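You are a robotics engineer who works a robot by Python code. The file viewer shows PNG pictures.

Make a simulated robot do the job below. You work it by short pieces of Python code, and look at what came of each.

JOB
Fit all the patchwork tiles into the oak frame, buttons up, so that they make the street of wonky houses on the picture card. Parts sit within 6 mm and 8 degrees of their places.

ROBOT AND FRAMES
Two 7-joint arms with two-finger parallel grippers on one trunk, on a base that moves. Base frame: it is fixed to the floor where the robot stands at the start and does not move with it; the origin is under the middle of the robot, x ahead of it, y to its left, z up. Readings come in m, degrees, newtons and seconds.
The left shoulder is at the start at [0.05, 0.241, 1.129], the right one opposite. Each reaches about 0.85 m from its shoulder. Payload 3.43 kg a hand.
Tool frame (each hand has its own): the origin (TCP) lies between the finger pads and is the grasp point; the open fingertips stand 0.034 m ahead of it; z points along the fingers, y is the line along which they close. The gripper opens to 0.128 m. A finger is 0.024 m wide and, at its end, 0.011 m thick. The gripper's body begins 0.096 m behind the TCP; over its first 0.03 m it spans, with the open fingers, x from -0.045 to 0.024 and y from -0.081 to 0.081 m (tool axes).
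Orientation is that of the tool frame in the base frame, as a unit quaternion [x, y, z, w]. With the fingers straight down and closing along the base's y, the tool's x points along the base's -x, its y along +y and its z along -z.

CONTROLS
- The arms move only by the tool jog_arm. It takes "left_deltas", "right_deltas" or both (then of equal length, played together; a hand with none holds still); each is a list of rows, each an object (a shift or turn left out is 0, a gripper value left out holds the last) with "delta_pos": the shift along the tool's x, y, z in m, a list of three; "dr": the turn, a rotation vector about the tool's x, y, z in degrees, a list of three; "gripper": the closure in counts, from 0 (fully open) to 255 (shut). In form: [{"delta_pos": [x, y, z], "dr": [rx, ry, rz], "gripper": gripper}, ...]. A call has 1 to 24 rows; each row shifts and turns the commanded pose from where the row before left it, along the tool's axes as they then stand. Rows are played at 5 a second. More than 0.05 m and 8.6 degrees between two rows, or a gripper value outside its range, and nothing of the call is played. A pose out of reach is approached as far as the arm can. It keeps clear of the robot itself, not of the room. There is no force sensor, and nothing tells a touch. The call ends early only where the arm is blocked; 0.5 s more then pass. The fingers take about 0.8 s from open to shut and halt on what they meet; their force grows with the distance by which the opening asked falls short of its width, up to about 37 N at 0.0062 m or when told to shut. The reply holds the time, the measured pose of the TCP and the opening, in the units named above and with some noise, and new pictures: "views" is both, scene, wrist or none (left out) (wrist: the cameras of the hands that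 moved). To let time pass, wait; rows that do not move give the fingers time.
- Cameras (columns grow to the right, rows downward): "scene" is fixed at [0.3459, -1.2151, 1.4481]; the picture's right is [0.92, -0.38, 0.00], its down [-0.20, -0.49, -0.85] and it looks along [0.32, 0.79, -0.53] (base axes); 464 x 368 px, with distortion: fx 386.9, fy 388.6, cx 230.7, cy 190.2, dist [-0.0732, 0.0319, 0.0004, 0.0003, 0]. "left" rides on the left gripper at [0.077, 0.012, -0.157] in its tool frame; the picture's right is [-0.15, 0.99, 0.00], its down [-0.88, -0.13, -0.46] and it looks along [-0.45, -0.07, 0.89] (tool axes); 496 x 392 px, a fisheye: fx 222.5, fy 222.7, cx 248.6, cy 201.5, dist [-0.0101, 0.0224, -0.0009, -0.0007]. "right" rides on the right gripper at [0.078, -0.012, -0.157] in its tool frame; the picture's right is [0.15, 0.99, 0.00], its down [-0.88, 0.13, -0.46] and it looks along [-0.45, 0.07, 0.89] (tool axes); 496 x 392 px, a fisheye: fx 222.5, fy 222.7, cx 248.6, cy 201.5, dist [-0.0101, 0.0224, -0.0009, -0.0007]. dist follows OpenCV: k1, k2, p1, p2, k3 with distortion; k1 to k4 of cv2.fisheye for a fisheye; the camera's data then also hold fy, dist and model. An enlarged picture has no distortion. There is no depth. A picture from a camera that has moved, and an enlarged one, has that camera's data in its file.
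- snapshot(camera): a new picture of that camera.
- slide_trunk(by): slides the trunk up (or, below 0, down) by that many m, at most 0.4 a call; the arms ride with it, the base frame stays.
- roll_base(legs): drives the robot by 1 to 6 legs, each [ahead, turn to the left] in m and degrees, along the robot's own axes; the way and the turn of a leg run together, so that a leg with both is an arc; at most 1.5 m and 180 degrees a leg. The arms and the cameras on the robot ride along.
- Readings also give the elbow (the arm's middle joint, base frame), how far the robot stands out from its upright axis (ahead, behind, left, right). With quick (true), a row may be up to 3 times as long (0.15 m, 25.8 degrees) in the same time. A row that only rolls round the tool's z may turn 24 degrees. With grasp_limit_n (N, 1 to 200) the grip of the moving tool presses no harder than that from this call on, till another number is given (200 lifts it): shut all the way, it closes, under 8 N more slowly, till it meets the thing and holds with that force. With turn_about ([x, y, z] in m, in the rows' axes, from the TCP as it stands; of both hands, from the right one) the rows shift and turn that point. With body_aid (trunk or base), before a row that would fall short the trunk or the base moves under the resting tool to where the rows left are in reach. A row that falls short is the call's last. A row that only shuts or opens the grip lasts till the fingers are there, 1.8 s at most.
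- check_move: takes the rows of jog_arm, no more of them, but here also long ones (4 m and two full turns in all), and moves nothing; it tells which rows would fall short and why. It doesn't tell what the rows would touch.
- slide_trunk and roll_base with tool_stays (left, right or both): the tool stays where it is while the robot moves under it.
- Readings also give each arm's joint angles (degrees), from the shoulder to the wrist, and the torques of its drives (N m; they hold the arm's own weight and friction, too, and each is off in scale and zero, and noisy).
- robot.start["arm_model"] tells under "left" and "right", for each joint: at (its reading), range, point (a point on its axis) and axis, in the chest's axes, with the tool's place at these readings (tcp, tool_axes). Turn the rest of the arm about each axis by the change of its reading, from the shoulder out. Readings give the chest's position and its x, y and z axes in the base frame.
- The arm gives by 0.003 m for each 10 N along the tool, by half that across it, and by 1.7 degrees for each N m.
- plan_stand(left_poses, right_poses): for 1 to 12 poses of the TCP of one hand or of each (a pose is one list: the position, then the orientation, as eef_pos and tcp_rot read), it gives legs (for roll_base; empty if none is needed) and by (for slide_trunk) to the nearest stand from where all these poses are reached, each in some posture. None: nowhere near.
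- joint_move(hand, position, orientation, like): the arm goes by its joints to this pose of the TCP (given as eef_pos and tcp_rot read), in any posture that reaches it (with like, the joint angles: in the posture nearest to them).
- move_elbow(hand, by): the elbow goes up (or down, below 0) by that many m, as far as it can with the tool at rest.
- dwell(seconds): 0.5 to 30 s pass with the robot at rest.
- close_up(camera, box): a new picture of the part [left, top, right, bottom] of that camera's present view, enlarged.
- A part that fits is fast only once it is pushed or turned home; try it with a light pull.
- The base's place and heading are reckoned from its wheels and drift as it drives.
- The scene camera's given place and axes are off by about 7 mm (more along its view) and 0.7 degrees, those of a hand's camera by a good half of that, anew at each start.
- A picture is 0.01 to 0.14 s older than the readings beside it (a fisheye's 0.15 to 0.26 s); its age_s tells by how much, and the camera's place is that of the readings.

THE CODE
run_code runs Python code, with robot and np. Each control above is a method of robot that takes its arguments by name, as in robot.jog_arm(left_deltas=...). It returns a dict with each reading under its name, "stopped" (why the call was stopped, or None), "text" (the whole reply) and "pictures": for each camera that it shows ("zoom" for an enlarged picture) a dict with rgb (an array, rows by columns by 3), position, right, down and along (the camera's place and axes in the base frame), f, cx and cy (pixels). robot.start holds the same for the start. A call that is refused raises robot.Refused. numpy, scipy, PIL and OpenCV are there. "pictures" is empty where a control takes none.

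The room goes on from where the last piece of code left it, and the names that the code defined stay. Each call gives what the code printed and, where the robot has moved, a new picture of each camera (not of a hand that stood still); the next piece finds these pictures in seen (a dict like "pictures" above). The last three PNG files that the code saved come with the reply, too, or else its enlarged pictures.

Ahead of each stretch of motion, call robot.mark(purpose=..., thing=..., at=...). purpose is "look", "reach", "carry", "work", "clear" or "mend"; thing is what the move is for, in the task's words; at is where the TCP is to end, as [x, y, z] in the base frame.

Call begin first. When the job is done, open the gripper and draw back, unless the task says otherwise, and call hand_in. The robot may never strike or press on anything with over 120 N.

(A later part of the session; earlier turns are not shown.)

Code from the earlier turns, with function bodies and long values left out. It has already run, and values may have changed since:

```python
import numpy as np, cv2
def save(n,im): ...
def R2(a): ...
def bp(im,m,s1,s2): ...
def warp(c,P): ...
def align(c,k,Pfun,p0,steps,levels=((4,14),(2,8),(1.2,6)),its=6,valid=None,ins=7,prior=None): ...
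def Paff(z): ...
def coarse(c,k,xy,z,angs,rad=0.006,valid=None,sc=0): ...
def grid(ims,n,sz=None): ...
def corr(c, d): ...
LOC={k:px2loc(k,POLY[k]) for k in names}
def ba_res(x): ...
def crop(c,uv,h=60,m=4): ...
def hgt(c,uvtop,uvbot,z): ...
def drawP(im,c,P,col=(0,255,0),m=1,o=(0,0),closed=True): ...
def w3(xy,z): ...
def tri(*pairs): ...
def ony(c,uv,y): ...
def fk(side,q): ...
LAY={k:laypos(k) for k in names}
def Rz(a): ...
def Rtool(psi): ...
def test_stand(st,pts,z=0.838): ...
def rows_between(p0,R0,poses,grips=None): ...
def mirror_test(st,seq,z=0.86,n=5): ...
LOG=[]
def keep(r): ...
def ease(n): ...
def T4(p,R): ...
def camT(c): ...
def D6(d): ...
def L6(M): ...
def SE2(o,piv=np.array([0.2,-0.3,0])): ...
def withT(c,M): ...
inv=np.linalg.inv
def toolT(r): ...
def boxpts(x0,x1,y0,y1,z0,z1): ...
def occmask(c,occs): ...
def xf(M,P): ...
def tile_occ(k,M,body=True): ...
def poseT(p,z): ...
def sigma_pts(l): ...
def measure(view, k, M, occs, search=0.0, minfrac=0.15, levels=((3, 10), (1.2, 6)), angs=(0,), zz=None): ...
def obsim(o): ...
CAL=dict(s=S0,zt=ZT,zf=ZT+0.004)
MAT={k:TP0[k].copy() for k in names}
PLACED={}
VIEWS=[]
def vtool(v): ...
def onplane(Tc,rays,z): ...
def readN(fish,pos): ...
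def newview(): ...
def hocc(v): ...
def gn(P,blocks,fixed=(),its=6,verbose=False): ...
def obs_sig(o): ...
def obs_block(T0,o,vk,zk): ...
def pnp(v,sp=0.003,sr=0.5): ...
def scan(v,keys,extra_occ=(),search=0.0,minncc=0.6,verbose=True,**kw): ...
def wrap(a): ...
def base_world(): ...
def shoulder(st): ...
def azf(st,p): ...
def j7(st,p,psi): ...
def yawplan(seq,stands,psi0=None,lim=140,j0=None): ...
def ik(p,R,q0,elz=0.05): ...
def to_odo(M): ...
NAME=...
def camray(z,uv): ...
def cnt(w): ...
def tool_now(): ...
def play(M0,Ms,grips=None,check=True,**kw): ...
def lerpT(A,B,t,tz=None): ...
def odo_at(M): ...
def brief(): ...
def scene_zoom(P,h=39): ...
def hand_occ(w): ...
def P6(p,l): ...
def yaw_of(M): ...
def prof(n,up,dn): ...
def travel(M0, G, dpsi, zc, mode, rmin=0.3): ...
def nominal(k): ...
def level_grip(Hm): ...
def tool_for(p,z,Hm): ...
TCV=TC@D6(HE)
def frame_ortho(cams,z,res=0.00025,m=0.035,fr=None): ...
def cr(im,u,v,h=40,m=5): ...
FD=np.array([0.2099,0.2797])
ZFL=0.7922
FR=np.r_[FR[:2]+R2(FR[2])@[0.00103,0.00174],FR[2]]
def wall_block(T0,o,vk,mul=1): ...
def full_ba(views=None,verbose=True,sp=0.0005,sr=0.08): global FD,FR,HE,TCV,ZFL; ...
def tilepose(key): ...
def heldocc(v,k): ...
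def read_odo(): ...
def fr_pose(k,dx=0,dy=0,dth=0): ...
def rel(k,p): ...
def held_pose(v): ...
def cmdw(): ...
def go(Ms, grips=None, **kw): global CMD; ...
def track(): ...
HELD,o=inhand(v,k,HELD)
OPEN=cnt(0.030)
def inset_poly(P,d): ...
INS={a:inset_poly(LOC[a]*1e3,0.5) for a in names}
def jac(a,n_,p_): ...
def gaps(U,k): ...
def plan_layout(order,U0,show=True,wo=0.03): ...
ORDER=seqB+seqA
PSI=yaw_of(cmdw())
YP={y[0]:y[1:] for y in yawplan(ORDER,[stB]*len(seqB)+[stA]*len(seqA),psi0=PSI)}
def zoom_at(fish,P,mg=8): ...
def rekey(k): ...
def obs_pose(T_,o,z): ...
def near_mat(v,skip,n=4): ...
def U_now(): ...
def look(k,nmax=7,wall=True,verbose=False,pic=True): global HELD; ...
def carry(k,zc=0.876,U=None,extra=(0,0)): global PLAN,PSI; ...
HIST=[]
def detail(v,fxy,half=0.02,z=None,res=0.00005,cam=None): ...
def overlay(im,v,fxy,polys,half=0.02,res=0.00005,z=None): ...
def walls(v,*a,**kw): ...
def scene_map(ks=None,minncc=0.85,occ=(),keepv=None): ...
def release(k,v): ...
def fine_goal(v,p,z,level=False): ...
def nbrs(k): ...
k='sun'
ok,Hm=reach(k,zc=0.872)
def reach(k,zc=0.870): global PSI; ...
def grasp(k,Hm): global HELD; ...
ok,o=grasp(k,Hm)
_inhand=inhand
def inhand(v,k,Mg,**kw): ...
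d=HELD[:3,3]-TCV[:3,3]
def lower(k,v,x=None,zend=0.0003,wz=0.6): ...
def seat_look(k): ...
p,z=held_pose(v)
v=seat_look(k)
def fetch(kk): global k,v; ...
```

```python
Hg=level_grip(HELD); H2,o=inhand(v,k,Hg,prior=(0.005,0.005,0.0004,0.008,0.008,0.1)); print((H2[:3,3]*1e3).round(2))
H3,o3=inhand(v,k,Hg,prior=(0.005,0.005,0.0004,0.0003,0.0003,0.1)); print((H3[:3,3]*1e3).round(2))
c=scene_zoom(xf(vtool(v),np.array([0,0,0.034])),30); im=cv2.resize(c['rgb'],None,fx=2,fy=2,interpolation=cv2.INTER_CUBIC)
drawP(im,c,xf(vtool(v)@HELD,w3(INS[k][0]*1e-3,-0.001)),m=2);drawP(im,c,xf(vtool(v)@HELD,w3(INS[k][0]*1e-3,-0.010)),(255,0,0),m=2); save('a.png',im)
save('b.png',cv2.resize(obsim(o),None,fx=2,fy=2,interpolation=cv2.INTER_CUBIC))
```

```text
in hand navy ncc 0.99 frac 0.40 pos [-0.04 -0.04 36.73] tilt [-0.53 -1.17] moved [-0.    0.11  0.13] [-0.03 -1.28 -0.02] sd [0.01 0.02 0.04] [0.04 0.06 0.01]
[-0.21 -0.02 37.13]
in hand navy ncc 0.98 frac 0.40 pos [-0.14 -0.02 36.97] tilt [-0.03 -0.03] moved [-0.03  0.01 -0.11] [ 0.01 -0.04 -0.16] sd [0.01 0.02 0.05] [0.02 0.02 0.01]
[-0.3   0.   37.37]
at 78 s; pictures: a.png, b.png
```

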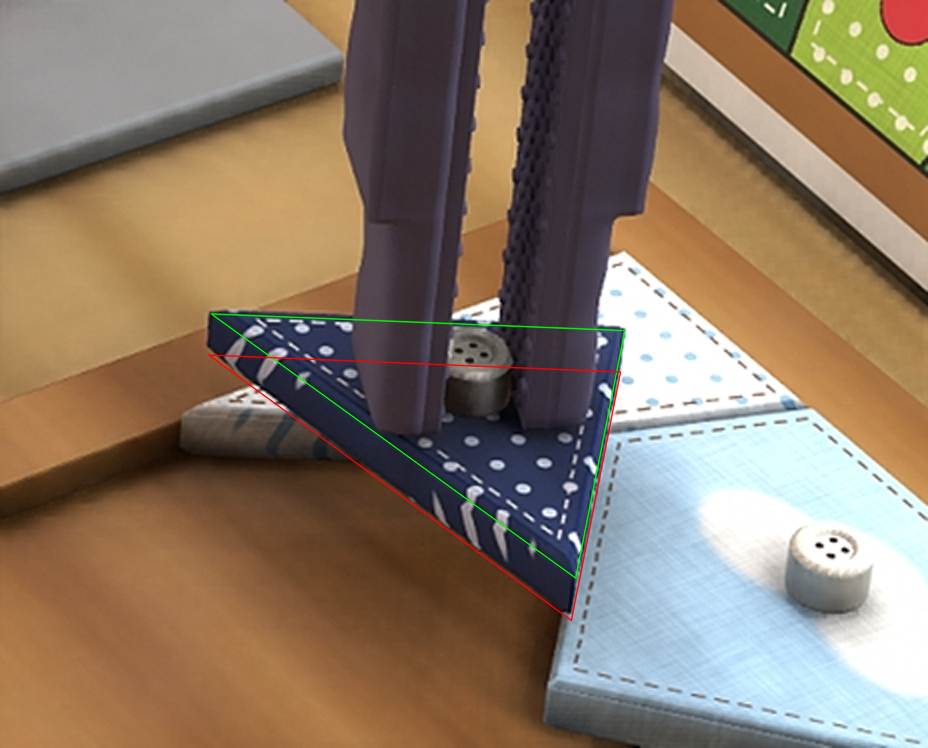

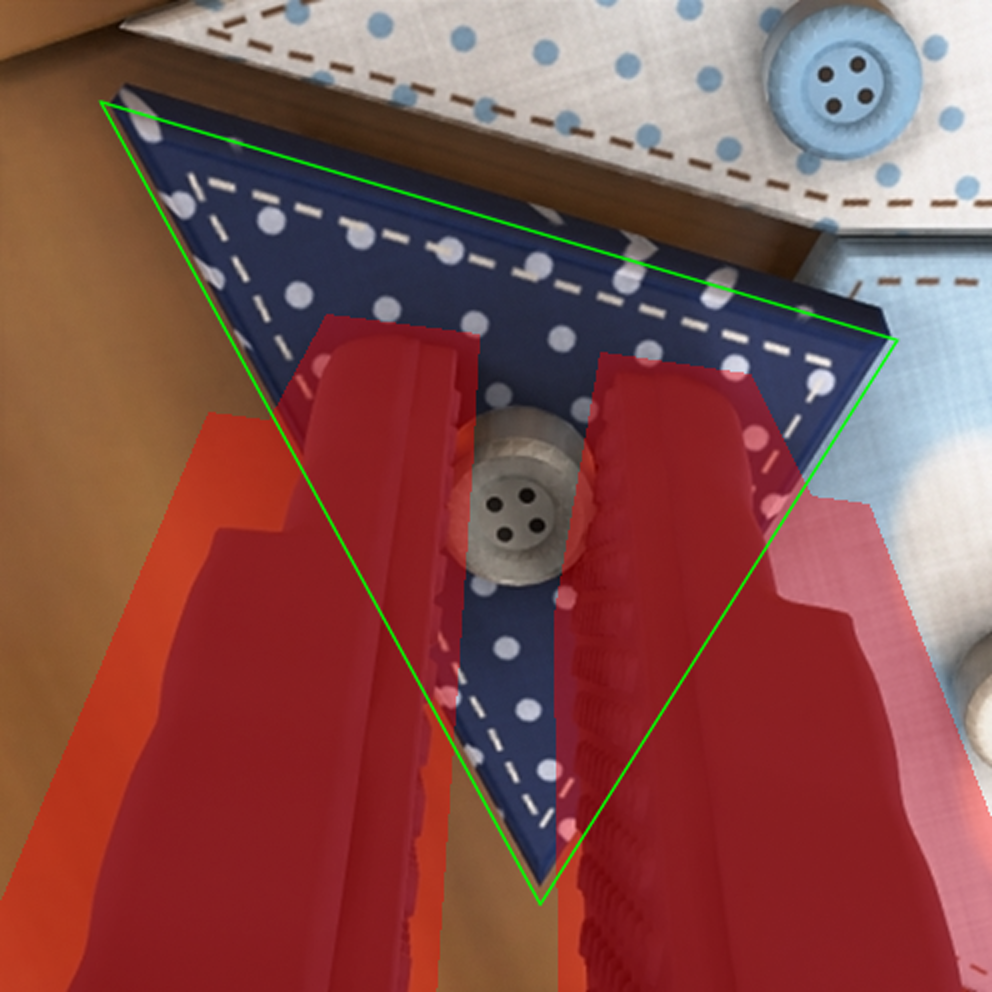

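```python
HELD=H2
def lower(k,v,x=None,zend=0.0005,wz=0.5):
    x=(PLAN[k] if x is None else x).copy(); M0=cmdw(); q,zq=held_pose(v); zc=(M0@HELD)[2,3]
    ty=np.degrees(wrap(np.radians(yaw_of(vtool(v))-yaw_of(M0)))); aim=x[:3].copy(); x[2]+=0.7*ty
    e1=vtool(v)[:3,3]-M0[:3,3]
    lv=np.degrees(np.linalg.norm((vtool(v)@HELD)[:2,2]))>1.0
    D=lambda z:fine_goal(v,fr_pose(k,x[0]+x[3],x[1]+x[4],x[2]),CAL['zf']+z+(zq-zc)*(1-wz),lv); Fz=lambda z:fine_goal(v,fr_pose(k,*x[:3]),CAL['zf']+z+(zq-zc)*(1-wz),lv)
    h=zq-CAL['zf']; far=np.linalg.norm((D(h)[:2,3]-M0[:2,3]))>0.002
    Ms=([lerpT(M0,D(h-0.001),0.6,1),D(h-0.004)] if far else [lerpT(M0,D(h-0.003),0.8,1)])+[D(max(0.0145,h-0.009)),D(0.0112),D(0.0078),D(0.0045),lerpT(D(0.003),Fz(0.003),0.4),lerpT(D(0.002),Fz(0.002),0.8),Fz(zend+0.0008),Fz(zend)]
    go(Ms); keep(robot.dwell(seconds=0.5)); print('lower',k,'aim',np.round(aim,2),'hover err',(e1*1e3).round(2),round(ty,2)); track()
def release(k,v):
    p,z=held_pose(v); PLACED[k]=p; HIST.append((k,rel(k,p),z-CAL['zf']))
    robot.mark(purpose='clear',thing=NAME[k],at=odo_at(T4(cmdw()[:3,3]+[0,0,0.03],np.eye(3))))
    keep(robot.jog_arm(right_deltas=[{'gripper':OPEN}],grasp_limit_n=12)); print('release',k,'w',LOG[-1]['right_width'],'took',round(LOG[-1]['time']-LOG[-2]['time'],1),'torques',LOG[-1]['right_joint torques'])
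    return LOG[-1]['right_width']>0.025
lower(k,v); v=seat_look(k)
```

```text
lower navy aim [ 0.59  0.33 -0.25] hover err [ 2.13 -0.7  -0.54] -0.26
  read-cmd [ 0.6   0.05 -0.29] [ 0.06 -0.11  0.32]
  scene: no match white None
in hand navy ncc 0.99 frac 0.40 pos [-0.04 -0.04 36.73] tilt [-0.53 -1.16] moved [0.06 0.16 0.4 ] [0.   0.   0.02] sd [0.01 0.02 0.04] [0.04 0.05 0.01]
  refs [('white', 0.03), ('cloud', 0.03), ('ywin', 0.02), ('lime', 0.02)] walls 1
  tile at [-0.76  0.89  0.16] z 0.63 gaps {'white': 0.75, 'cloud': 1.92, 'wall+0+1': 0.79} torques [-3.14, -3.6, 6.0, 1.77, 0.58, -0.32, 0.07]
  seat err [ 0.73 -0.31 -0.21] 0.31
at 81 s; pictures: scene, right, a.png
```

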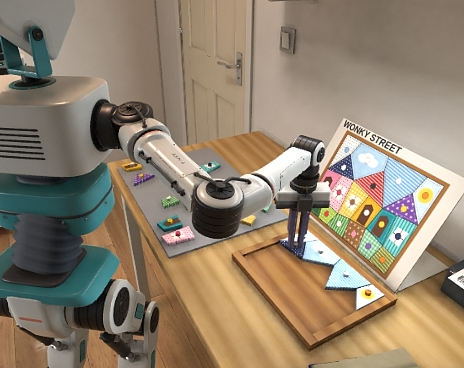

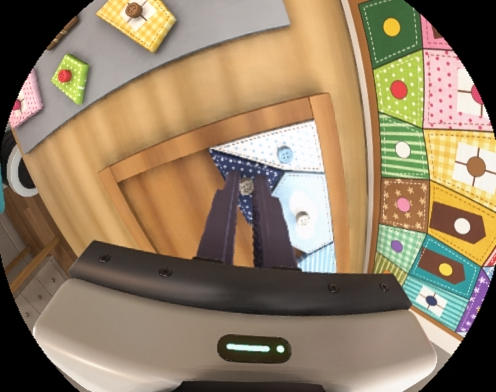

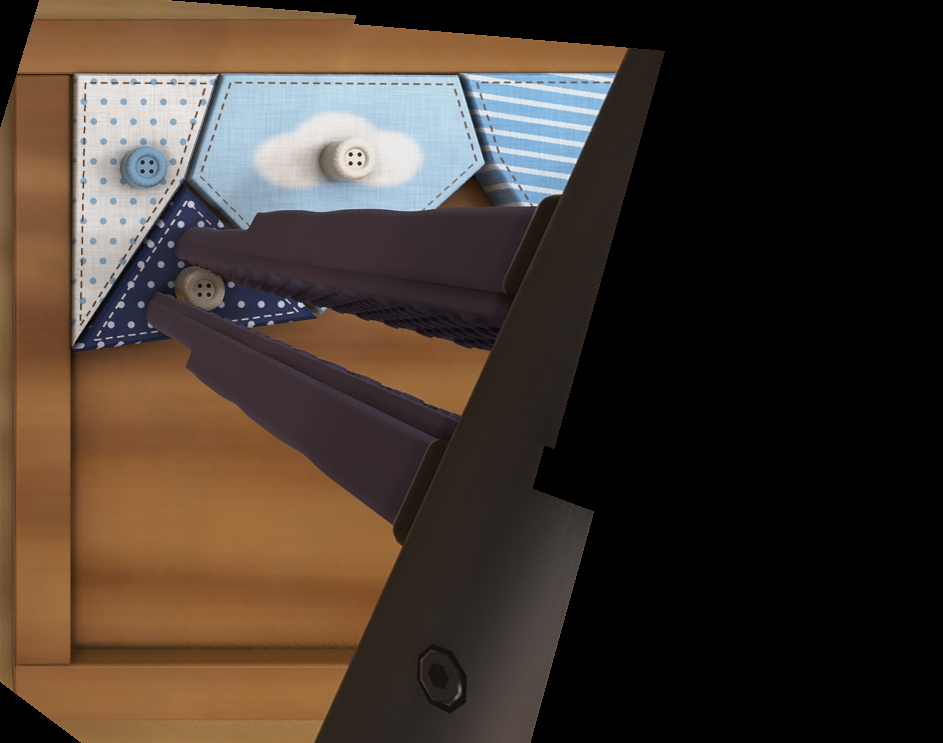

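```python
def wrench(r,r0):
    q=r['right_joint angles']; t,Rr,pts,ax=fk('right',q); P=t+Rr@[0,0,0.04]; Rw=Rz(base_world()[2]-FR[2])
    J=np.hstack([np.cross(ax,P-pts)@Rw.T,ax@Rw.T]); d=np.array(r['right_joint torques'])-np.array(r0['right_joint torques'])
    sg=np.array([0.7,0.7,0.4,0.35,0.07,0.07,0.06]); pr=np.array([5,5,5,0.1,0.1,0.1])
    C=np.linalg.inv(J.T@(J/sg[:,None]**2)+np.diag(1/pr**2)); w=-C@J.T@(d/sg**2); return w.round(2),np.sqrt(np.diag(C)).round(2)
print('force on tile (frame axes)',*wrench(LOG[-1],LOG[-3]))
def polys_now(v,k):
    pol=[(xf(poseT(p_,CAL['zf']),w3(INS[a][0]*1e-3*CAL['s'],-0.001)),(255,0,0)) for a,p_ in PLACED.items()]
    if k: pol.append((xf(vtool(v)@HELD,w3(INS[k][0]*1e-3*CAL['s'],-0.001)),(0,255,0)))
    return pol+[(xf(poseT(FR,ZFL+0.006),boxpts(-FD[0]/2,FD[0]/2,-FD[1]/2,FD[1]/2,0,0)[[0,2,6,4]]),(0,0,255))]
a_,_=detail(v,(0.015,0.128)); b_,_=detail(v,(0.06,0.1)); pol=polys_now(v,k)
g_=lambda im:np.clip((im/255.)**0.7*255,0,255).astype(np.uint8)
save('a.png',np.hstack([overlay(g_(a_),v,(0.015,0.128),pol),overlay(g_(b_),v,(0.06,0.1),pol)]))
print(np.degrees((vtool(v)@HELD)[:2,2]), (xf(vtool(v)@HELD,w3(LOC[k],0))[:,2]-CAL['zf'])*1e3, LOC[k])
c=scene_zoom(xf(vtool(v),np.array([0,0,0.034])),30); save('b.png',cv2.resize(g_(c['rgb']),None,fx=2,fy=2,interpolation=cv2.INTER_CUBIC))
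```

```text
force on tile (frame axes) [-0.11 -2.24 -0.12  0.03  0.    0.09] [0.43 0.41 1.24 0.1  0.1  0.05]
[ 0.06086161 -0.08309902] [0.6066243  0.57373145 0.72203175] [[ 0.03581981  0.00265957]
 [-0.01199533 -0.04535966]
 [-0.02382448  0.04270009]]
at 81 s; pictures: a.png, b.png
```

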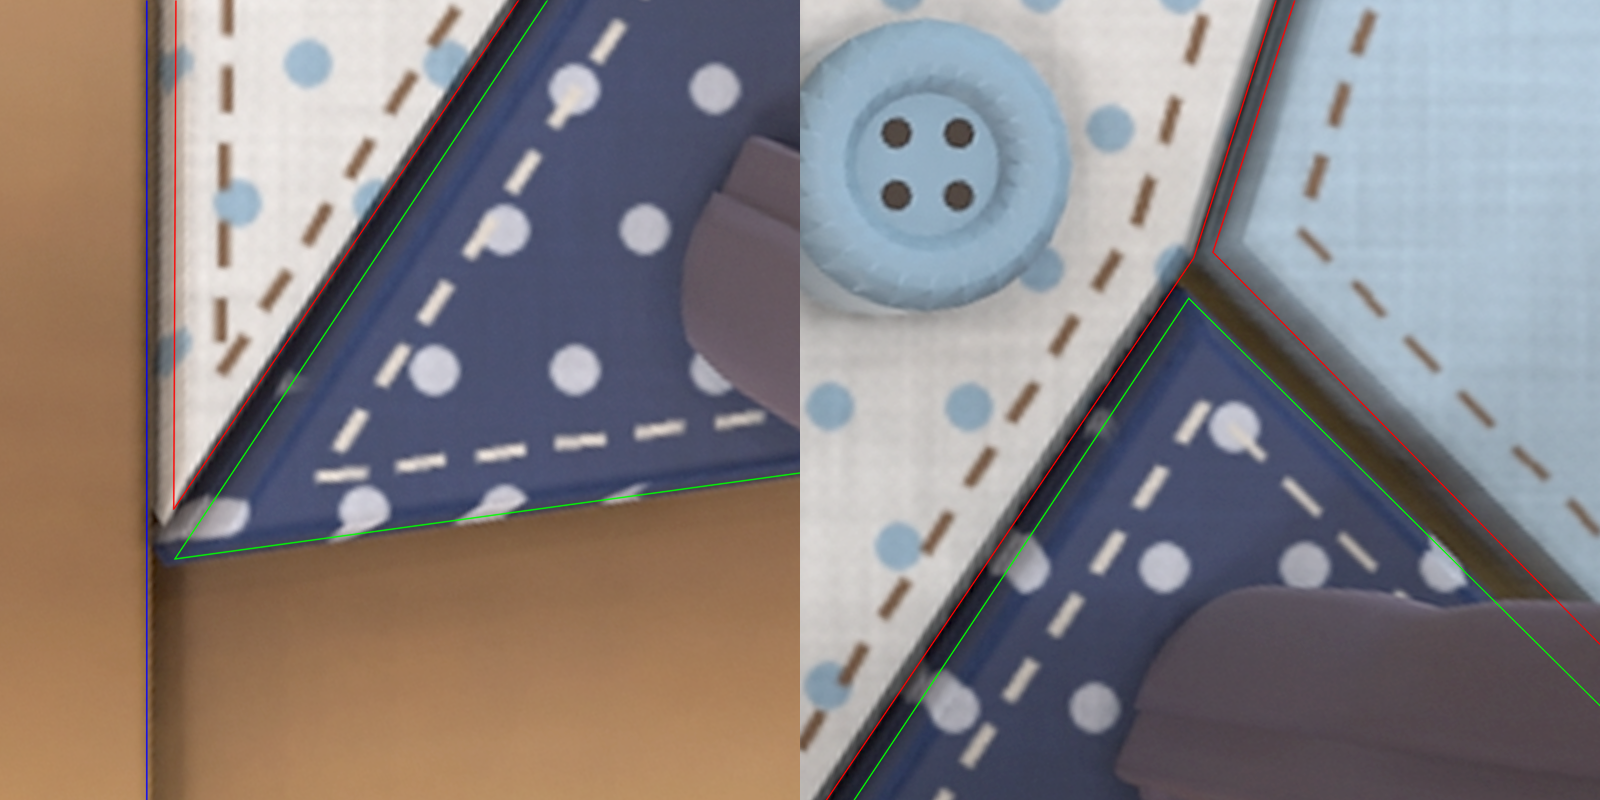

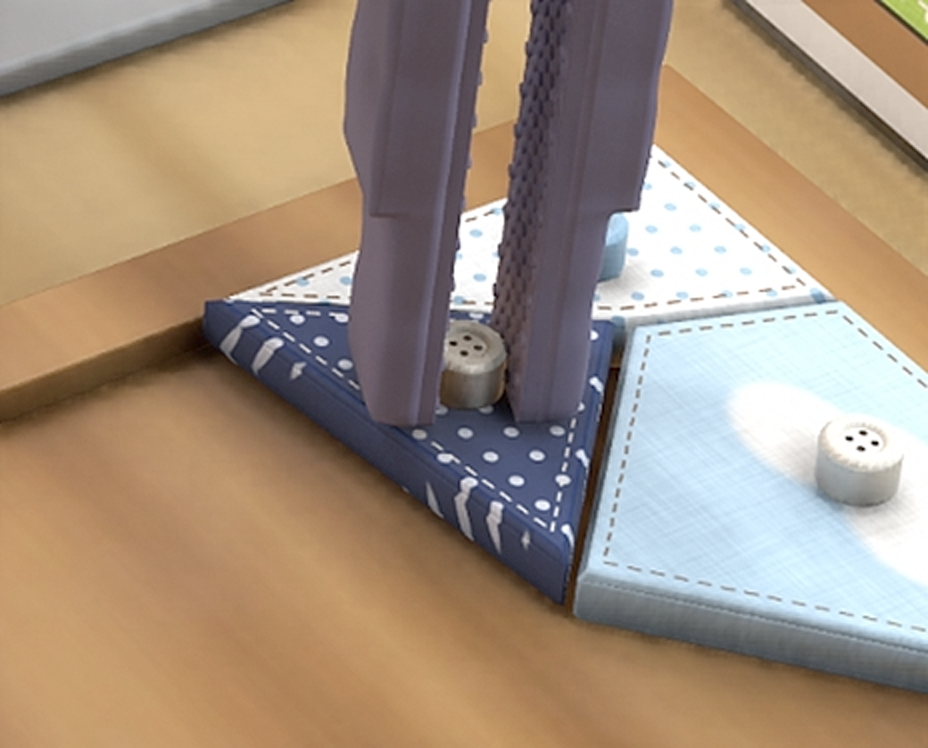

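```python
def nudge(k,v,aim,dz=0.0,extra=(0,0)):
    q,zq=held_pose(v); M0=cmdw(); G=fine_goal(v,fr_pose(k,aim[0]+extra[0],aim[1]+extra[1],aim[2]),zq+dz)
    go([lerpT(M0,G,0.35,0.8),lerpT(M0,G,0.75,1),lerpT(M0,G,0.95,1),G]); keep(robot.dwell(seconds=0.5)); track()
nudge(k,v,PLAN[k][:3],dz=0.0002,extra=(0,-0.3)); v=seat_look(k)
```

```text
read-cmd [ 1.27  0.58 -1.39] [ 0.01 -0.11  0.2 ]
  scene: no match white None
in hand navy ncc 0.99 frac 0.40 pos [-0.08 -0.04 36.75] tilt [-0.45 -1.07] moved [0.05 0.13 0.38] [-0.03  0.12  0.12] sd [0.01 0.02 0.04] [0.04 0.06 0.01]
  refs [('white', 0.07), ('cloud', 0.06), ('ywin', 0.01), ('lime', 0.01)] walls 1
  tile at [ 1.35  0.02 -0.23] z 0.46 gaps {'white': 0.49, 'cloud': 0.08, 'wall+0+1': 1.51} torques [-3.59, -2.44, 6.27, 1.08, -0.01, 0.03, -0.05]
  seat err [ 1.51 -0.18 -0.64] 0.22
at 82 s; pictures: scene, a.png
```

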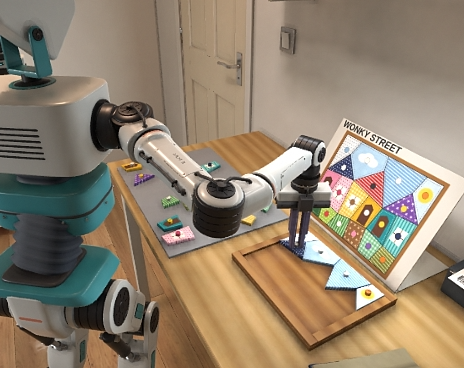

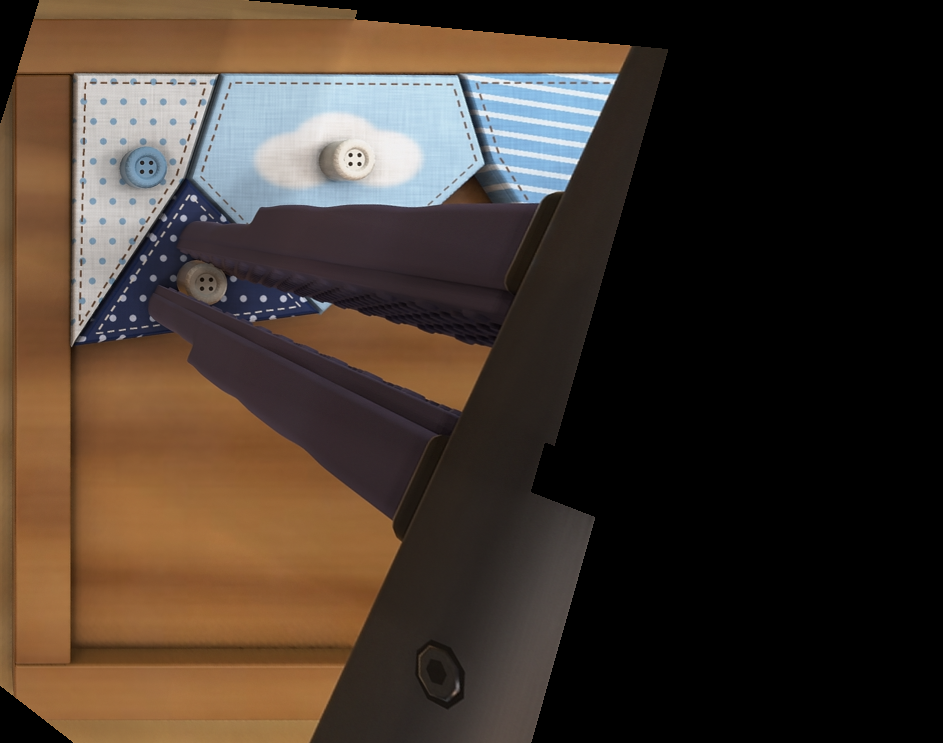

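```python
def reach(k,zc=0.870,bias=0.0011):
    global PSI
    psi=YP[k][0]; M0=cmdw(); d=MAT[k][:2]-M0[:2,3]; d/=np.linalg.norm(d)
    G=T4(np.r_[MAT[k][:2]+np.array([-0.0009,0.0009])*(bias>0),CAL['zt']+0.034+0.0027],Rtool(np.radians(psi)))
    dpsi=psi-PSI; dpsi+=np.degrees(wrap(np.radians(psi-yaw_of(M0)-dpsi))); Ms=travel(M0,G,dpsi,zc,'reach')
    robot.mark(purpose='reach',thing=NAME[k],at=odo_at(G)); go(Ms); PSI=psi; print('reach',k,len(Ms),'rows'); brief(); track()
    v=newview(); VIEWS.pop(); ob=scan(v,[('mat',k)],search=0.005,verbose=False); pnp(v); scan(v,[('mat',k)]+near_mat(v,k,2),verbose=False); pnp(v)
    Hm=inv(vtool(v))@poseT(MAT[k],CAL['zt']); h=LOG[-1]['right_eef_pos'][2]-CAL['zt']; print('  button in tool',(Hm[:3,3]*1e3).round(1),'by reading z %.1f'%(h*1e3),[round(float(o['ncc']),2) for o in v['obs']])
    return abs(Hm[0,3])<0.004 and abs(Hm[1,3])<0.004 and 0.0348<h<0.0395 and len(ob)>0,Hm
def grasp(k,Hm,lim=200):
    global HELD
    keep(robot.jog_arm(right_deltas=[{'gripper':255}],grasp_limit_n=lim)); w=LOG[-1]['right_width']; print('  width',w,'took',round(LOG[-1]['time']-LOG[-2]['time'],1))
    v=newview(); scan(v,near_mat(v,k),verbose=False); pnp(v); Hg=inv(vtool(v))@poseT(MAT[k],CAL['zt']); Hg[1,3]=-0.0002
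    HELD,o=inhand(v,k,Hg,prior=(0.005,0.005,0.0003,0.005,0.005,0.1)); HELD[1,3]=-0.0002
    VIEWS.pop()
    scene_map(); full_ba(verbose=False)
    return 0.010<w<0.015,o
def carry(k,zc=0.877,U=None,extra=(0,0),hz=0.0145):
    global PSI,PLAN
    PLAN=plan_layout([a for a in ORDER if a not in PLACED],U or U_now(),show=1)[0]; x=PLAN[k]; x[3:]+=extra
    M0=cmdw(); Gz=lambda z:tool_for(fr_pose(k,x[0]+x[3],x[1]+x[4],x[2]),CAL['zf']+z,HELD); G=Gz(0.025)
    dpsi=YP[k][1]-PSI; dpsi+=np.degrees(wrap(np.radians(yaw_of(G)-yaw_of(M0)-dpsi))); Ms=travel(M0,G,dpsi,zc,'carry')
    Ms+=[Gz(hz+0.0065),Gz(hz+0.003),Gz(hz+0.0008),Gz(hz)]
    robot.mark(purpose='carry',thing=NAME[k],at=odo_at(tool_for(fr_pose(k,*x[:3]),CAL['zf'],HELD))); go(Ms); PSI+=dpsi
    keep(robot.dwell(seconds=0.5)); print('carry',k,len(Ms),'rows'); brief(); track()
def lower(k,v,x=None,zend=0.0006,wz=0.7,wy=0.4):
    x=(PLAN[k] if x is None else x).copy(); M0=cmdw(); q,zq=held_pose(v); zc=(M0@HELD)[2,3]
    ty=np.degrees(wrap(np.radians(yaw_of(vtool(v))-yaw_of(M0)))); aim=x[:3].copy(); x[2]+=wy*ty
    e1=vtool(v)[:3,3]-M0[:3,3]
    lv=np.degrees(np.linalg.norm((vtool(v)@HELD)[:2,2]))>1.5
    D=lambda z:fine_goal(v,fr_pose(k,x[0]+x[3],x[1]+x[4],x[2]),CAL['zf']+z+(zq-zc)*(1-wz),lv); Fz=lambda z:fine_goal(v,fr_pose(k,*x[:3]),CAL['zf']+z+(zq-zc)*(1-wz),lv)
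    h=zq-CAL['zf']
    Ms=[lerpT(M0,D(max(h-0.0008,0.0125)),0.65,1),D(max(h-0.002,0.012)),D(0.0105),D(0.008),D(0.005),lerpT(D(0.0032),Fz(0.0032),0.4),lerpT(D(0.0022),Fz(0.0022),0.8),Fz(zend+0.0008),Fz(zend)]
    go(Ms); keep(robot.dwell(seconds=0.5)); print('lower',k,'aim',np.round(aim,2),'hover err',(e1*1e3).round(2),round(ty,2)); track()
def fetch(kk):
    global k,v
    k=kk; ok,Hm=reach(k)
    if not ok: print('NOT closing'); return False
    ok,o=grasp(k,Hm)
    if not ok: print('bad grasp'); save('b.png',obsim(o)); return False
    print('  map',{a:u.round(2).tolist() for a,u in list(U_now().items())[-5:]})
    carry(k); v=look(k); return True
if release(k,v): fetch('red')
```

```text
release navy w 0.0295 took 0.8 torques [-3.56, -3.05, 6.19, 1.12, 0.02, 0.05, -0.05]
reach red 19 rows
t 87.1 tcp [0.6088, -0.0012, 0.8335] w 0.0295 q [91.4, 37.9, -102.6, 99.3, -90.7, 78.1, -49.5] elbow [0.7375, -0.2681, 1.1324] chest z 1.1279
  read-cmd [-0.28  0.   -1.39] [0.18 0.19 0.02]
  button in tool [-1.1 -1.7 38.8] by reading z 35.3 [0.98, 0.99, 0.99]
  width 0.0128 took 0.8
in hand red ncc 0.98 frac 0.32 pos [-0.46 -0.02 34.95] tilt [0.05 0.13] moved [ 0.1  -0.2   0.24] [-0.11 -0.22  0.56] sd [0.02 0.01 0.06] [0.04 0.06 0.02]
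  scene white ncc 0.96 change [ 0.02  0.26 -0.  ] shape 0.03 MOVED
  scene sun ncc 0.97 change [-0.01  0.12 -0.  ] shape 0.02 MOVED
  scene navy ncc 0.99 change [ 0.07  0.22 -0.09] shape 0.04 
  map {'white': [0.34, 0.22, -0.23], 'cloud': [0.19, -0.03, -0.49], 'bstripe': [0.59, -0.24, -0.0], 'sun': [0.38, -0.93, -0.13], 'navy': [1.43, 0.25, -0.32]}
  red      [ 0.79 -0.3  -0.38 -1.24 -0.19] final 0.62 drop 1.12
carry red 28 rows
t 94.8 tcp [0.8115, -0.6566, 0.8508] w 0.0128 q [101.4, 141.7, -95.4, 93.9, -98.8, 92.4, 16.4] elbow [0.5131, -0.6936, 1.0792] chest z 1.1258
  read-cmd [ 1.02 -0.09 -1.21] [-0.05  0.06 -0.03]
in hand red ncc 0.98 frac 0.32 pos [-0.48 -0.03 34.94] tilt [0.03 0.12] moved [ 0.11 -0.2   0.42] [-0.02 -0.02 -0.01] sd [0.03 0.01 0.07] [0.05 0.06 0.02]
  refs [('bstripe', 0.05), ('cloud', 0.06), ('navy', 0.04), ('sun', 0.03), ('white', 0.02)] walls 3
  tile at [-0.23 -1.48 -0.36] z 14.30 gaps {'cloud': 2.21, 'bstripe': 0.13, 'navy': 2.09} torques [-5.72, -2.13, 6.4, 1.0, -0.01, 0.02, -0.03]
at 95 s; pictures: scene, right, a.png
```

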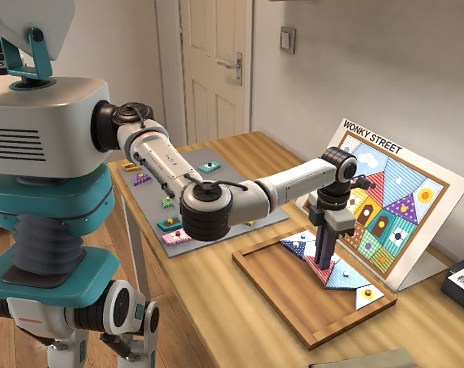

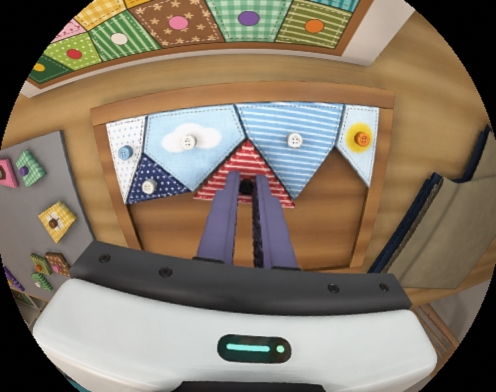

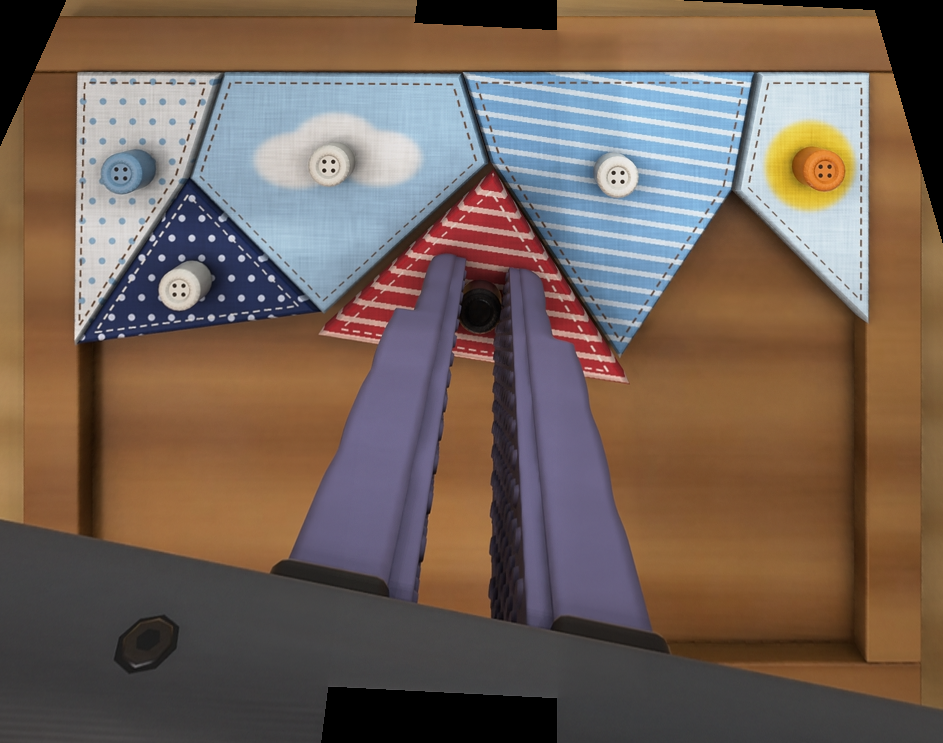

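```python
def poly_at(a,u): return INS[a][0]@R2(np.radians(u[2])).T+LAY[a]*1e3+u[:2]
def pdist(A,B):
    sep=-1e9
    for P,Q in((A,B),(B,A)):
        e=np.roll(P,-1,0)-P; n=np.stack([e[:,1],-e[:,0]],-1); n/=np.linalg.norm(n,axis=1,keepdims=True); n*=np.sign(((P-P.mean(0))*n).sum(1))[:,None]
        sep=max(sep,((Q@n.T)-(P*n).sum(1)).min(0).max())
    if sep<=0: return sep
    d=1e9
    for P,Q in((A,B),(B,A)):
        e=np.roll(P,-1,0)-P; w=Q[:,None]-P; t=np.clip((w*e).sum(-1)/(e*e).sum(-1),0,1); d=min(d,np.linalg.norm(w-t[...,None]*e,axis=-1).min())
    return d
def clear(k,u,U=None):
    U=U_now() if U is None else U; A=poly_at(k,u); out={a:pdist(A,poly_at(a,U[a])) for a in U if a!=k and np.linalg.norm(LAY[a]-LAY[k])<0.12}
    out['top']=105.5-A[:,0].max();out['bottom']=105.5+A[:,0].min();out['left']=140.5-A[:,1].max();out['right']=140.5+A[:,1].min()
    return {a:round(float(g),2) for a,g in out.items() if g<5}
def best_drop(k,x):
    U=U_now(); f=lambda o:-(min(2.0,min(list(clear(k,x[:3]+np.r_[o,0],U).values())+[5]))-0.1*np.hypot(*o))
    c=np.zeros(2)
    for st_,n in((1.0,4),(0.25,3),(0.08,2)):
        c=min((c+st_*np.array([i,j]) for i in range(-n,n+1) for j in range(-n,n+1)),key=f)
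    x=x.copy(); x[3:]=c; print('  drop',c.round(2),clear(k,x[:3]+np.r_[c,0],U),'final',clear(k,x[:3],U)); return x
def carry(k,zc=0.877,U=None,hz=0.0145):
    global PSI,PLAN
    PLAN=plan_layout([a for a in ORDER if a not in PLACED],U or U_now(),show=1)[0]; x=PLAN[k]=best_drop(k,PLAN[k])
    M0=cmdw(); Gz=lambda z:tool_for(fr_pose(k,x[0]+x[3],x[1]+x[4],x[2]),CAL['zf']+z,HELD); G=Gz(0.025)
    dpsi=YP[k][1]-PSI; dpsi+=np.degrees(wrap(np.radians(yaw_of(G)-yaw_of(M0)-dpsi))); Ms=travel(M0,G,dpsi,zc,'carry')
    Ms+=[Gz(hz+0.0065),Gz(hz+0.003),Gz(hz+0.0008),Gz(hz)]
    robot.mark(purpose='carry',thing=NAME[k],at=odo_at(tool_for(fr_pose(k,*x[:3]),CAL['zf'],HELD))); go(Ms); PSI+=dpsi
    keep(robot.dwell(seconds=0.5)); print('carry',k,len(Ms),'rows'); brief(); track()
PLAN[k]=best_drop(k,PLAN[k]); lower(k,v); v=seat_look(k)
```

```text
drop [-2.17  0.33] {'cloud': 2.05, 'bstripe': 2.01, 'navy': 3.28} final {'cloud': 0.67, 'bstripe': 0.54, 'navy': 2.8}
lower red aim [ 0.79 -0.3  -0.38] hover err [ 0.45 -0.75 -0.28] 0.04
  read-cmd [ 1.52  0.34 -0.32] [-0.08 -0.23  0.1 ]
  scene: no match cloud None
in hand red ncc 0.98 frac 0.32 pos [-0.48 -0.02 35.03] tilt [0.01 0.14] moved [ 0.17 -0.01  0.31] [ 0.01 -0.03  0.  ] sd [0.03 0.01 0.07] [0.05 0.06 0.02]
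  refs [('bstripe', 0.04), ('cloud', 0.06), ('navy', 0.02), ('sun', 0.01), ('white', 0.02)] walls 2
  tile at [ 0.78  0.28 -0.36] z -0.07 gaps {'cloud': 0.32, 'bstripe': 1.05, 'navy': 1.56} torques [-5.37, -2.41, 5.81, 0.96, 0.09, 0.07, -0.05]
  seat err [ 0.35 -0.15 -0.79] 0.05
at 97 s; pictures: scene, right, a.png
```

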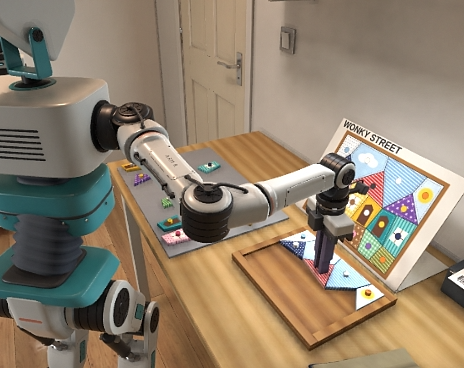

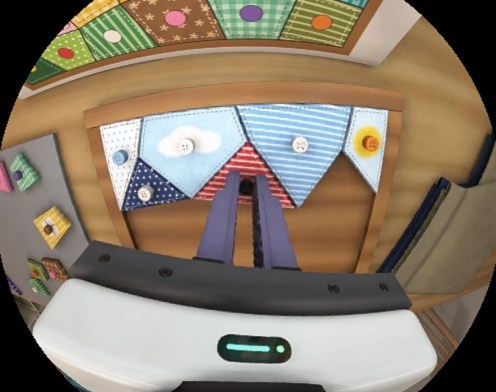

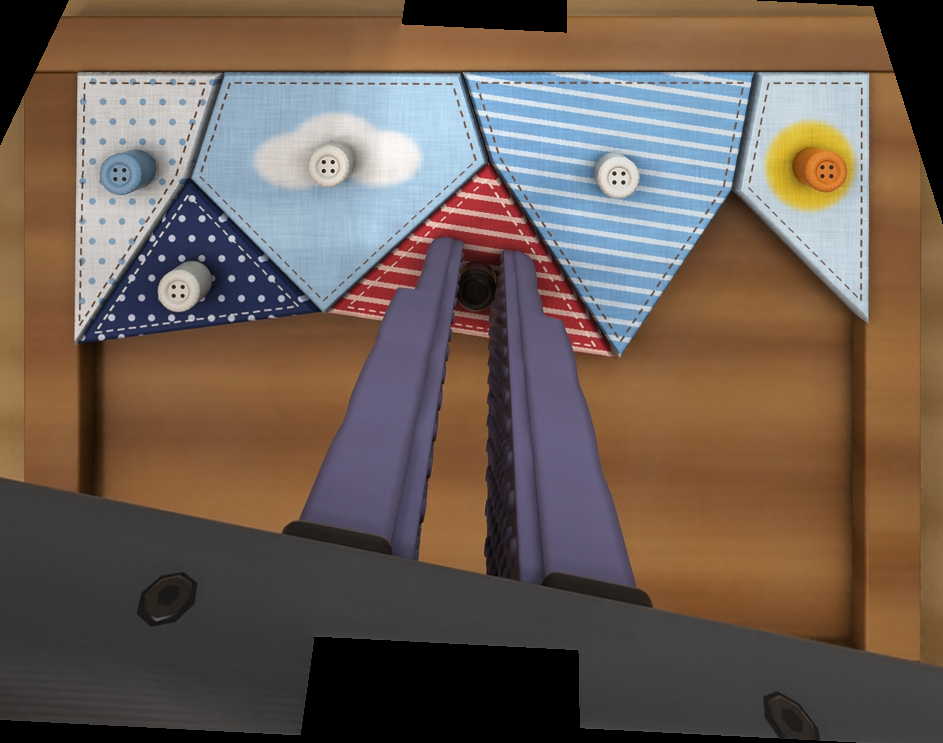

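```python
if release(k,v): fetch('purple')
```

```text
release red w 0.0295 took 0.8 torques [-5.41, -3.09, 5.92, 0.64, 0.02, -0.02, -0.03]
reach purple 22 rows
t 103.0 tcp [0.5065, -0.0232, 0.8344] w 0.0295 q [94.5, 29.4, -105.5, 111.1, -91.2, 76.3, 35.5] elbow [0.7166, -0.2268, 1.1439] chest z 1.126
  read-cmd [-0.43 -0.83 -0.41] [ 0.16 -0.15  0.06]
  button in tool [-0.5  0.3 37.8] by reading z 36.3 [0.94, 0.99, 0.99]
  width 0.0121 took 0.7
in hand purple ncc 0.98 frac 0.22 pos [-0.51 -0.18 37.1 ] tilt [-0.09  0.08] moved [ 0.12 -0.02  0.26] [-0.18 -0.2   0.04] sd [0.05 0.02 0.13] [0.18 0.16 0.05]
  scene cloud ncc 0.96 change [0.14 0.09 0.18] shape 0.04 MOVED
  scene red ncc 0.99 change [0.06 0.   0.02] shape 0.03 
  map {'cloud': [0.27, 0.08, -0.34], 'bstripe': [0.45, -0.22, -0.03], 'sun': [0.33, -0.83, -0.17], 'navy': [1.35, 0.36, -0.31], 'red': [0.84, 0.28, -0.34]}
  purple   [ 0.97 -0.35 -0.1  -1.75  0.1 ] final 0.78 drop 1.42
  drop [-3.34  0.75] {'bstripe': 2.01, 'sun': 3.68, 'red': 3.32, 'right': 2.07} final {'bstripe': 0.78, 'sun': 0.79, 'red': 2.87, 'right': 1.32}
carry purple 26 rows
t 109.9 tcp [0.814, -0.7482, 0.8528] w 0.0122 q [102.8, 140.7, -92.5, 75.4, -101.0, 93.2, -9.7] elbow [0.5188, -0.6907, 1.0785] chest z 1.1282
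  read-cmd [ 0.51 -0.25 -1.26] [ 0.15  0.15 -0.14]
in hand purple ncc 0.98 frac 0.22 pos [-0.45 -0.06 37.01] tilt [-0.31 -0.19] moved [ 0.22 -0.16  0.49] [-0.29 -0.21  0.09] sd [0.05 0.02 0.12] [0.18 0.16 0.05]
  refs [('sun', 0.02), ('bstripe', 0.01), ('red', 0.02), ('cloud', 0.02), ('navy', 0.05), ('white', 0.02)] walls 1
  tile at [-2.57  0.17 -0.1 ] z 13.88 gaps {'bstripe': 2.31, 'sun': 3.66, 'red': 0.24, 'wall+0-1': 1.84} torques [-7.07, -3.01, 6.14, 1.12, 0.02, 0.03, -0.03]
at 110 s; pictures: scene, right, a.png
```

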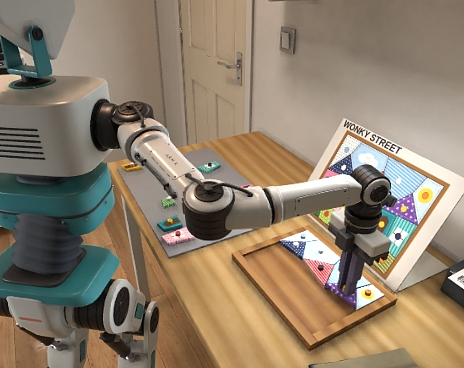

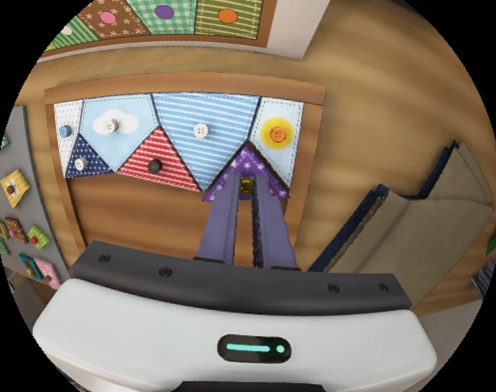

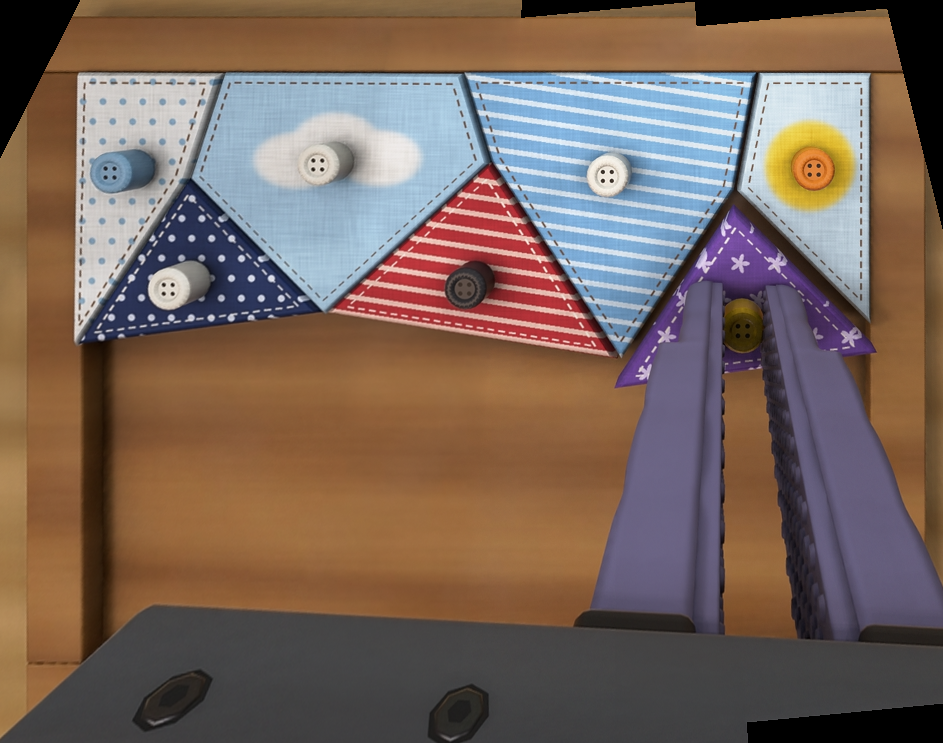

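```python
def gaps(U,k): return {a:[g] for a,g in clear(k,U[k],U).items()}
lower(k,v); v=seat_look(k)
```

```text
lower purple aim [ 0.97 -0.35 -0.1 ] hover err [-0.09 -0.18 -0.76] -0.09
  read-cmd [ 0.83  0.   -0.26] [0.11 0.15 0.01]
  scene: no match bstripe None
  scene sun ncc 0.97 change [ 0.1  -0.11  0.11] shape 0.02 MOVED
in hand purple ncc 0.98 frac 0.22 pos [-0.46 -0.05 37.03] tilt [-0.38 -0.24] moved [0.16 0.   0.38] [-0.05 -0.07  0.04] sd [0.05 0.02 0.12] [0.18 0.16 0.05]
  refs [('sun', 0.01), ('bstripe', 0.06), ('red', 0.04), ('cloud', 0.01), ('navy', 0.01), ('white', 0.02)] walls 1
  tile at [ 1.79 -0.48 -0.04] z 0.99 gaps {'bstripe': 0.51, 'sun': 0.41, 'red': 3.19, 'right': 1.18} torques [-6.92, -2.94, 6.0, 1.15, -0.04, 0.03, -0.03]
  seat err [ 0.76 -0.21 -0.12] -0.04
at 113 s; pictures: scene, right, a.png
```

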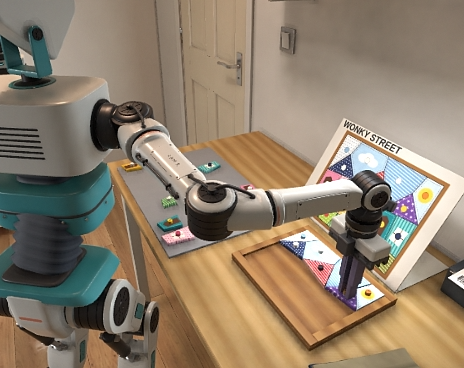

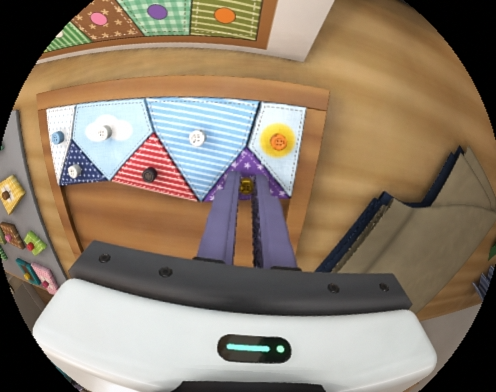

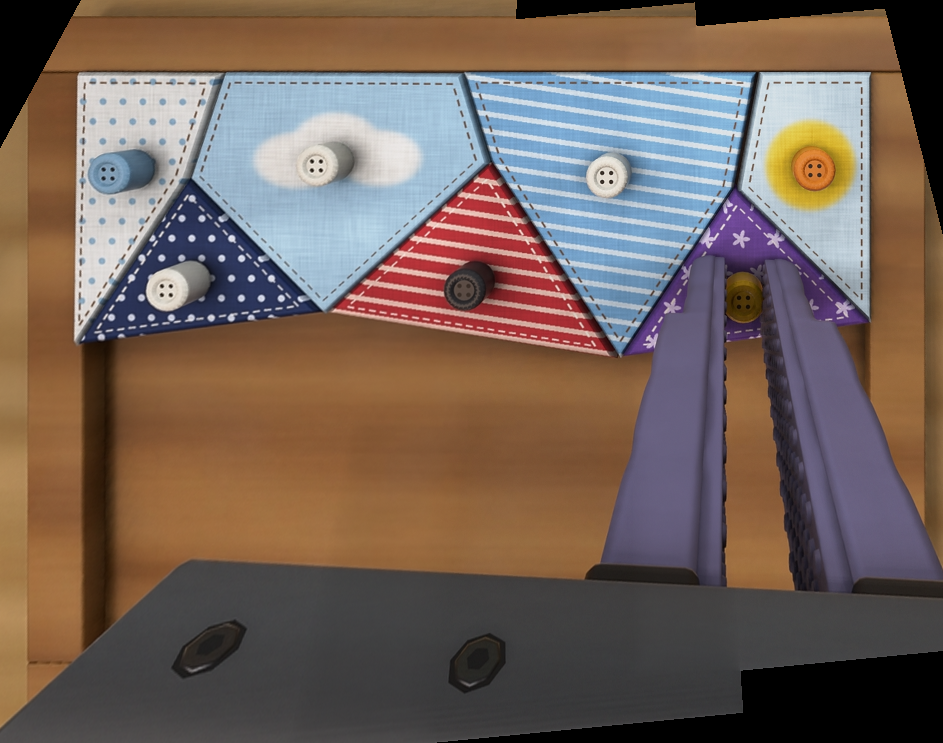

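```python
def lower(k,v,x=None,zend=0.0004,wz=0.7,wy=0.4):
    x=(PLAN[k] if x is None else x).copy(); M0=cmdw(); q,zq=held_pose(v); zc=(M0@HELD)[2,3]
    ty=np.degrees(wrap(np.radians(yaw_of(vtool(v))-yaw_of(M0)))); aim=x[:3].copy(); x[2]+=wy*ty
    e1=vtool(v)[:3,3]-M0[:3,3]; u=rel(k,q); dr=x[:2]+x[3:]; c=dr-u[:2]; dr=dr-c*min(0.3,0.4/max(np.linalg.norm(c),1e-6))
    fin=x[:2]+x[3:]*min(0.2,0.4/max(np.linalg.norm(x[3:]),1e-6))
    lv=np.degrees(np.linalg.norm((vtool(v)@HELD)[:2,2]))>1.5
    D=lambda z:fine_goal(v,fr_pose(k,*dr,x[2]),CAL['zf']+z+(zq-zc)*(1-wz),lv); Fz=lambda z:fine_goal(v,fr_pose(k,*fin,x[2]),CAL['zf']+z+(zq-zc)*(1-wz),lv)
    h=zq-CAL['zf']
    Ms=[lerpT(M0,D(max(h-0.0008,0.0125)),0.65,1),D(max(h-0.002,0.012)),D(0.0105),D(0.008),D(0.005),lerpT(D(0.0032),Fz(0.0032),0.4),lerpT(D(0.0022),Fz(0.0022),0.8),Fz(zend+0.0008),Fz(zend)]
    go(Ms); keep(robot.dwell(seconds=0.5)); print('lower',k,'aim',np.round(aim,2),'corr',c.round(2),'slide',-x[3:].round(2),'hover err',(e1*1e3).round(2),round(ty,2)); track()
if release(k,v): fetch('twin')
```

```text
release purple w 0.0302 took 0.8 torques [-7.03, -3.55, 6.08, 1.18, 0.01, 0.04, -0.06]
reach twin 21 rows
t 117.9 tcp [0.7553, -0.0337, 0.8334] w 0.0302 q [92.4, 50.0, -104.1, 86.6, -87.8, 77.9, -14.6] elbow [0.7561, -0.3305, 1.1325] chest z 1.1277
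  read-cmd [ 0.45  2.06 -1.36] [-0.01 -0.11  0.  ]
  button in tool [-1.5  0.  37.6] by reading z 35.3 [0.95]
  width 0.0125 took 0.8
in hand twin ncc 0.97 frac 0.34 pos [-1.43  0.24 35.89] tilt [-0.19  0.  ] moved [-0.33 -1.43 -0.85] [-0.16  0.12 -0.04] sd [0.01 0.02 0.05] [0.08 0.09 0.03]
  scene bstripe ncc 0.99 change [-0.03  0.16 -0.05] shape 0.04 MOVED
  scene purple ncc 0.99 change [0.05 0.07 0.01] shape 0.03 
  map {'bstripe': [0.54, -0.06, -0.06], 'sun': [0.46, -1.01, -0.04], 'navy': [1.35, 0.38, -0.3], 'red': [0.8, 0.23, -0.33], 'purple': [1.84, -0.41, -0.02]}
  twin     [ 1.37 -0.36 -0.06 -1.38  1.36] final 0.69 drop 1.96
  drop [-0.75  1.34] {'sun': 2.49, 'purple': 2.02, 'right': 2.03} final {'sun': 1.04, 'purple': 1.46, 'right': 0.69}
carry twin 28 rows
t 126.5 tcp [0.7677, -0.7774, 0.8521] w 0.0125 q [60.5, 141.3, -111.6, 78.8, -54.8, 58.7, 60.6] elbow [0.5276, -0.675, 1.2326] chest z 1.1274
  read-cmd [ 1.73 -0.86 -0.71] [-0.28  0.09  0.21]
in hand twin ncc 0.96 frac 0.33 pos [-1.59  0.1  36.14] tilt [-0.16  0.04] moved [-0.3  -0.03  0.16] [ 0.03 -0.04  0.14] sd [0.01 0.03 0.06] [0.09 0.11 0.04]
  refs [('purple', 0.02), ('sun', 0.02), ('bstripe', 0.01), ('red', 0.15)] walls 1
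  tile at [2.02 0.06 0.26] z 13.77 gaps {'sun': 0.91, 'purple': 0.67, 'right': 0.97} torques [-7.86, 6.53, 4.34, -3.31, -0.01, 0.02, -0.04]
at 127 s; pictures: scene, right, a.png
```

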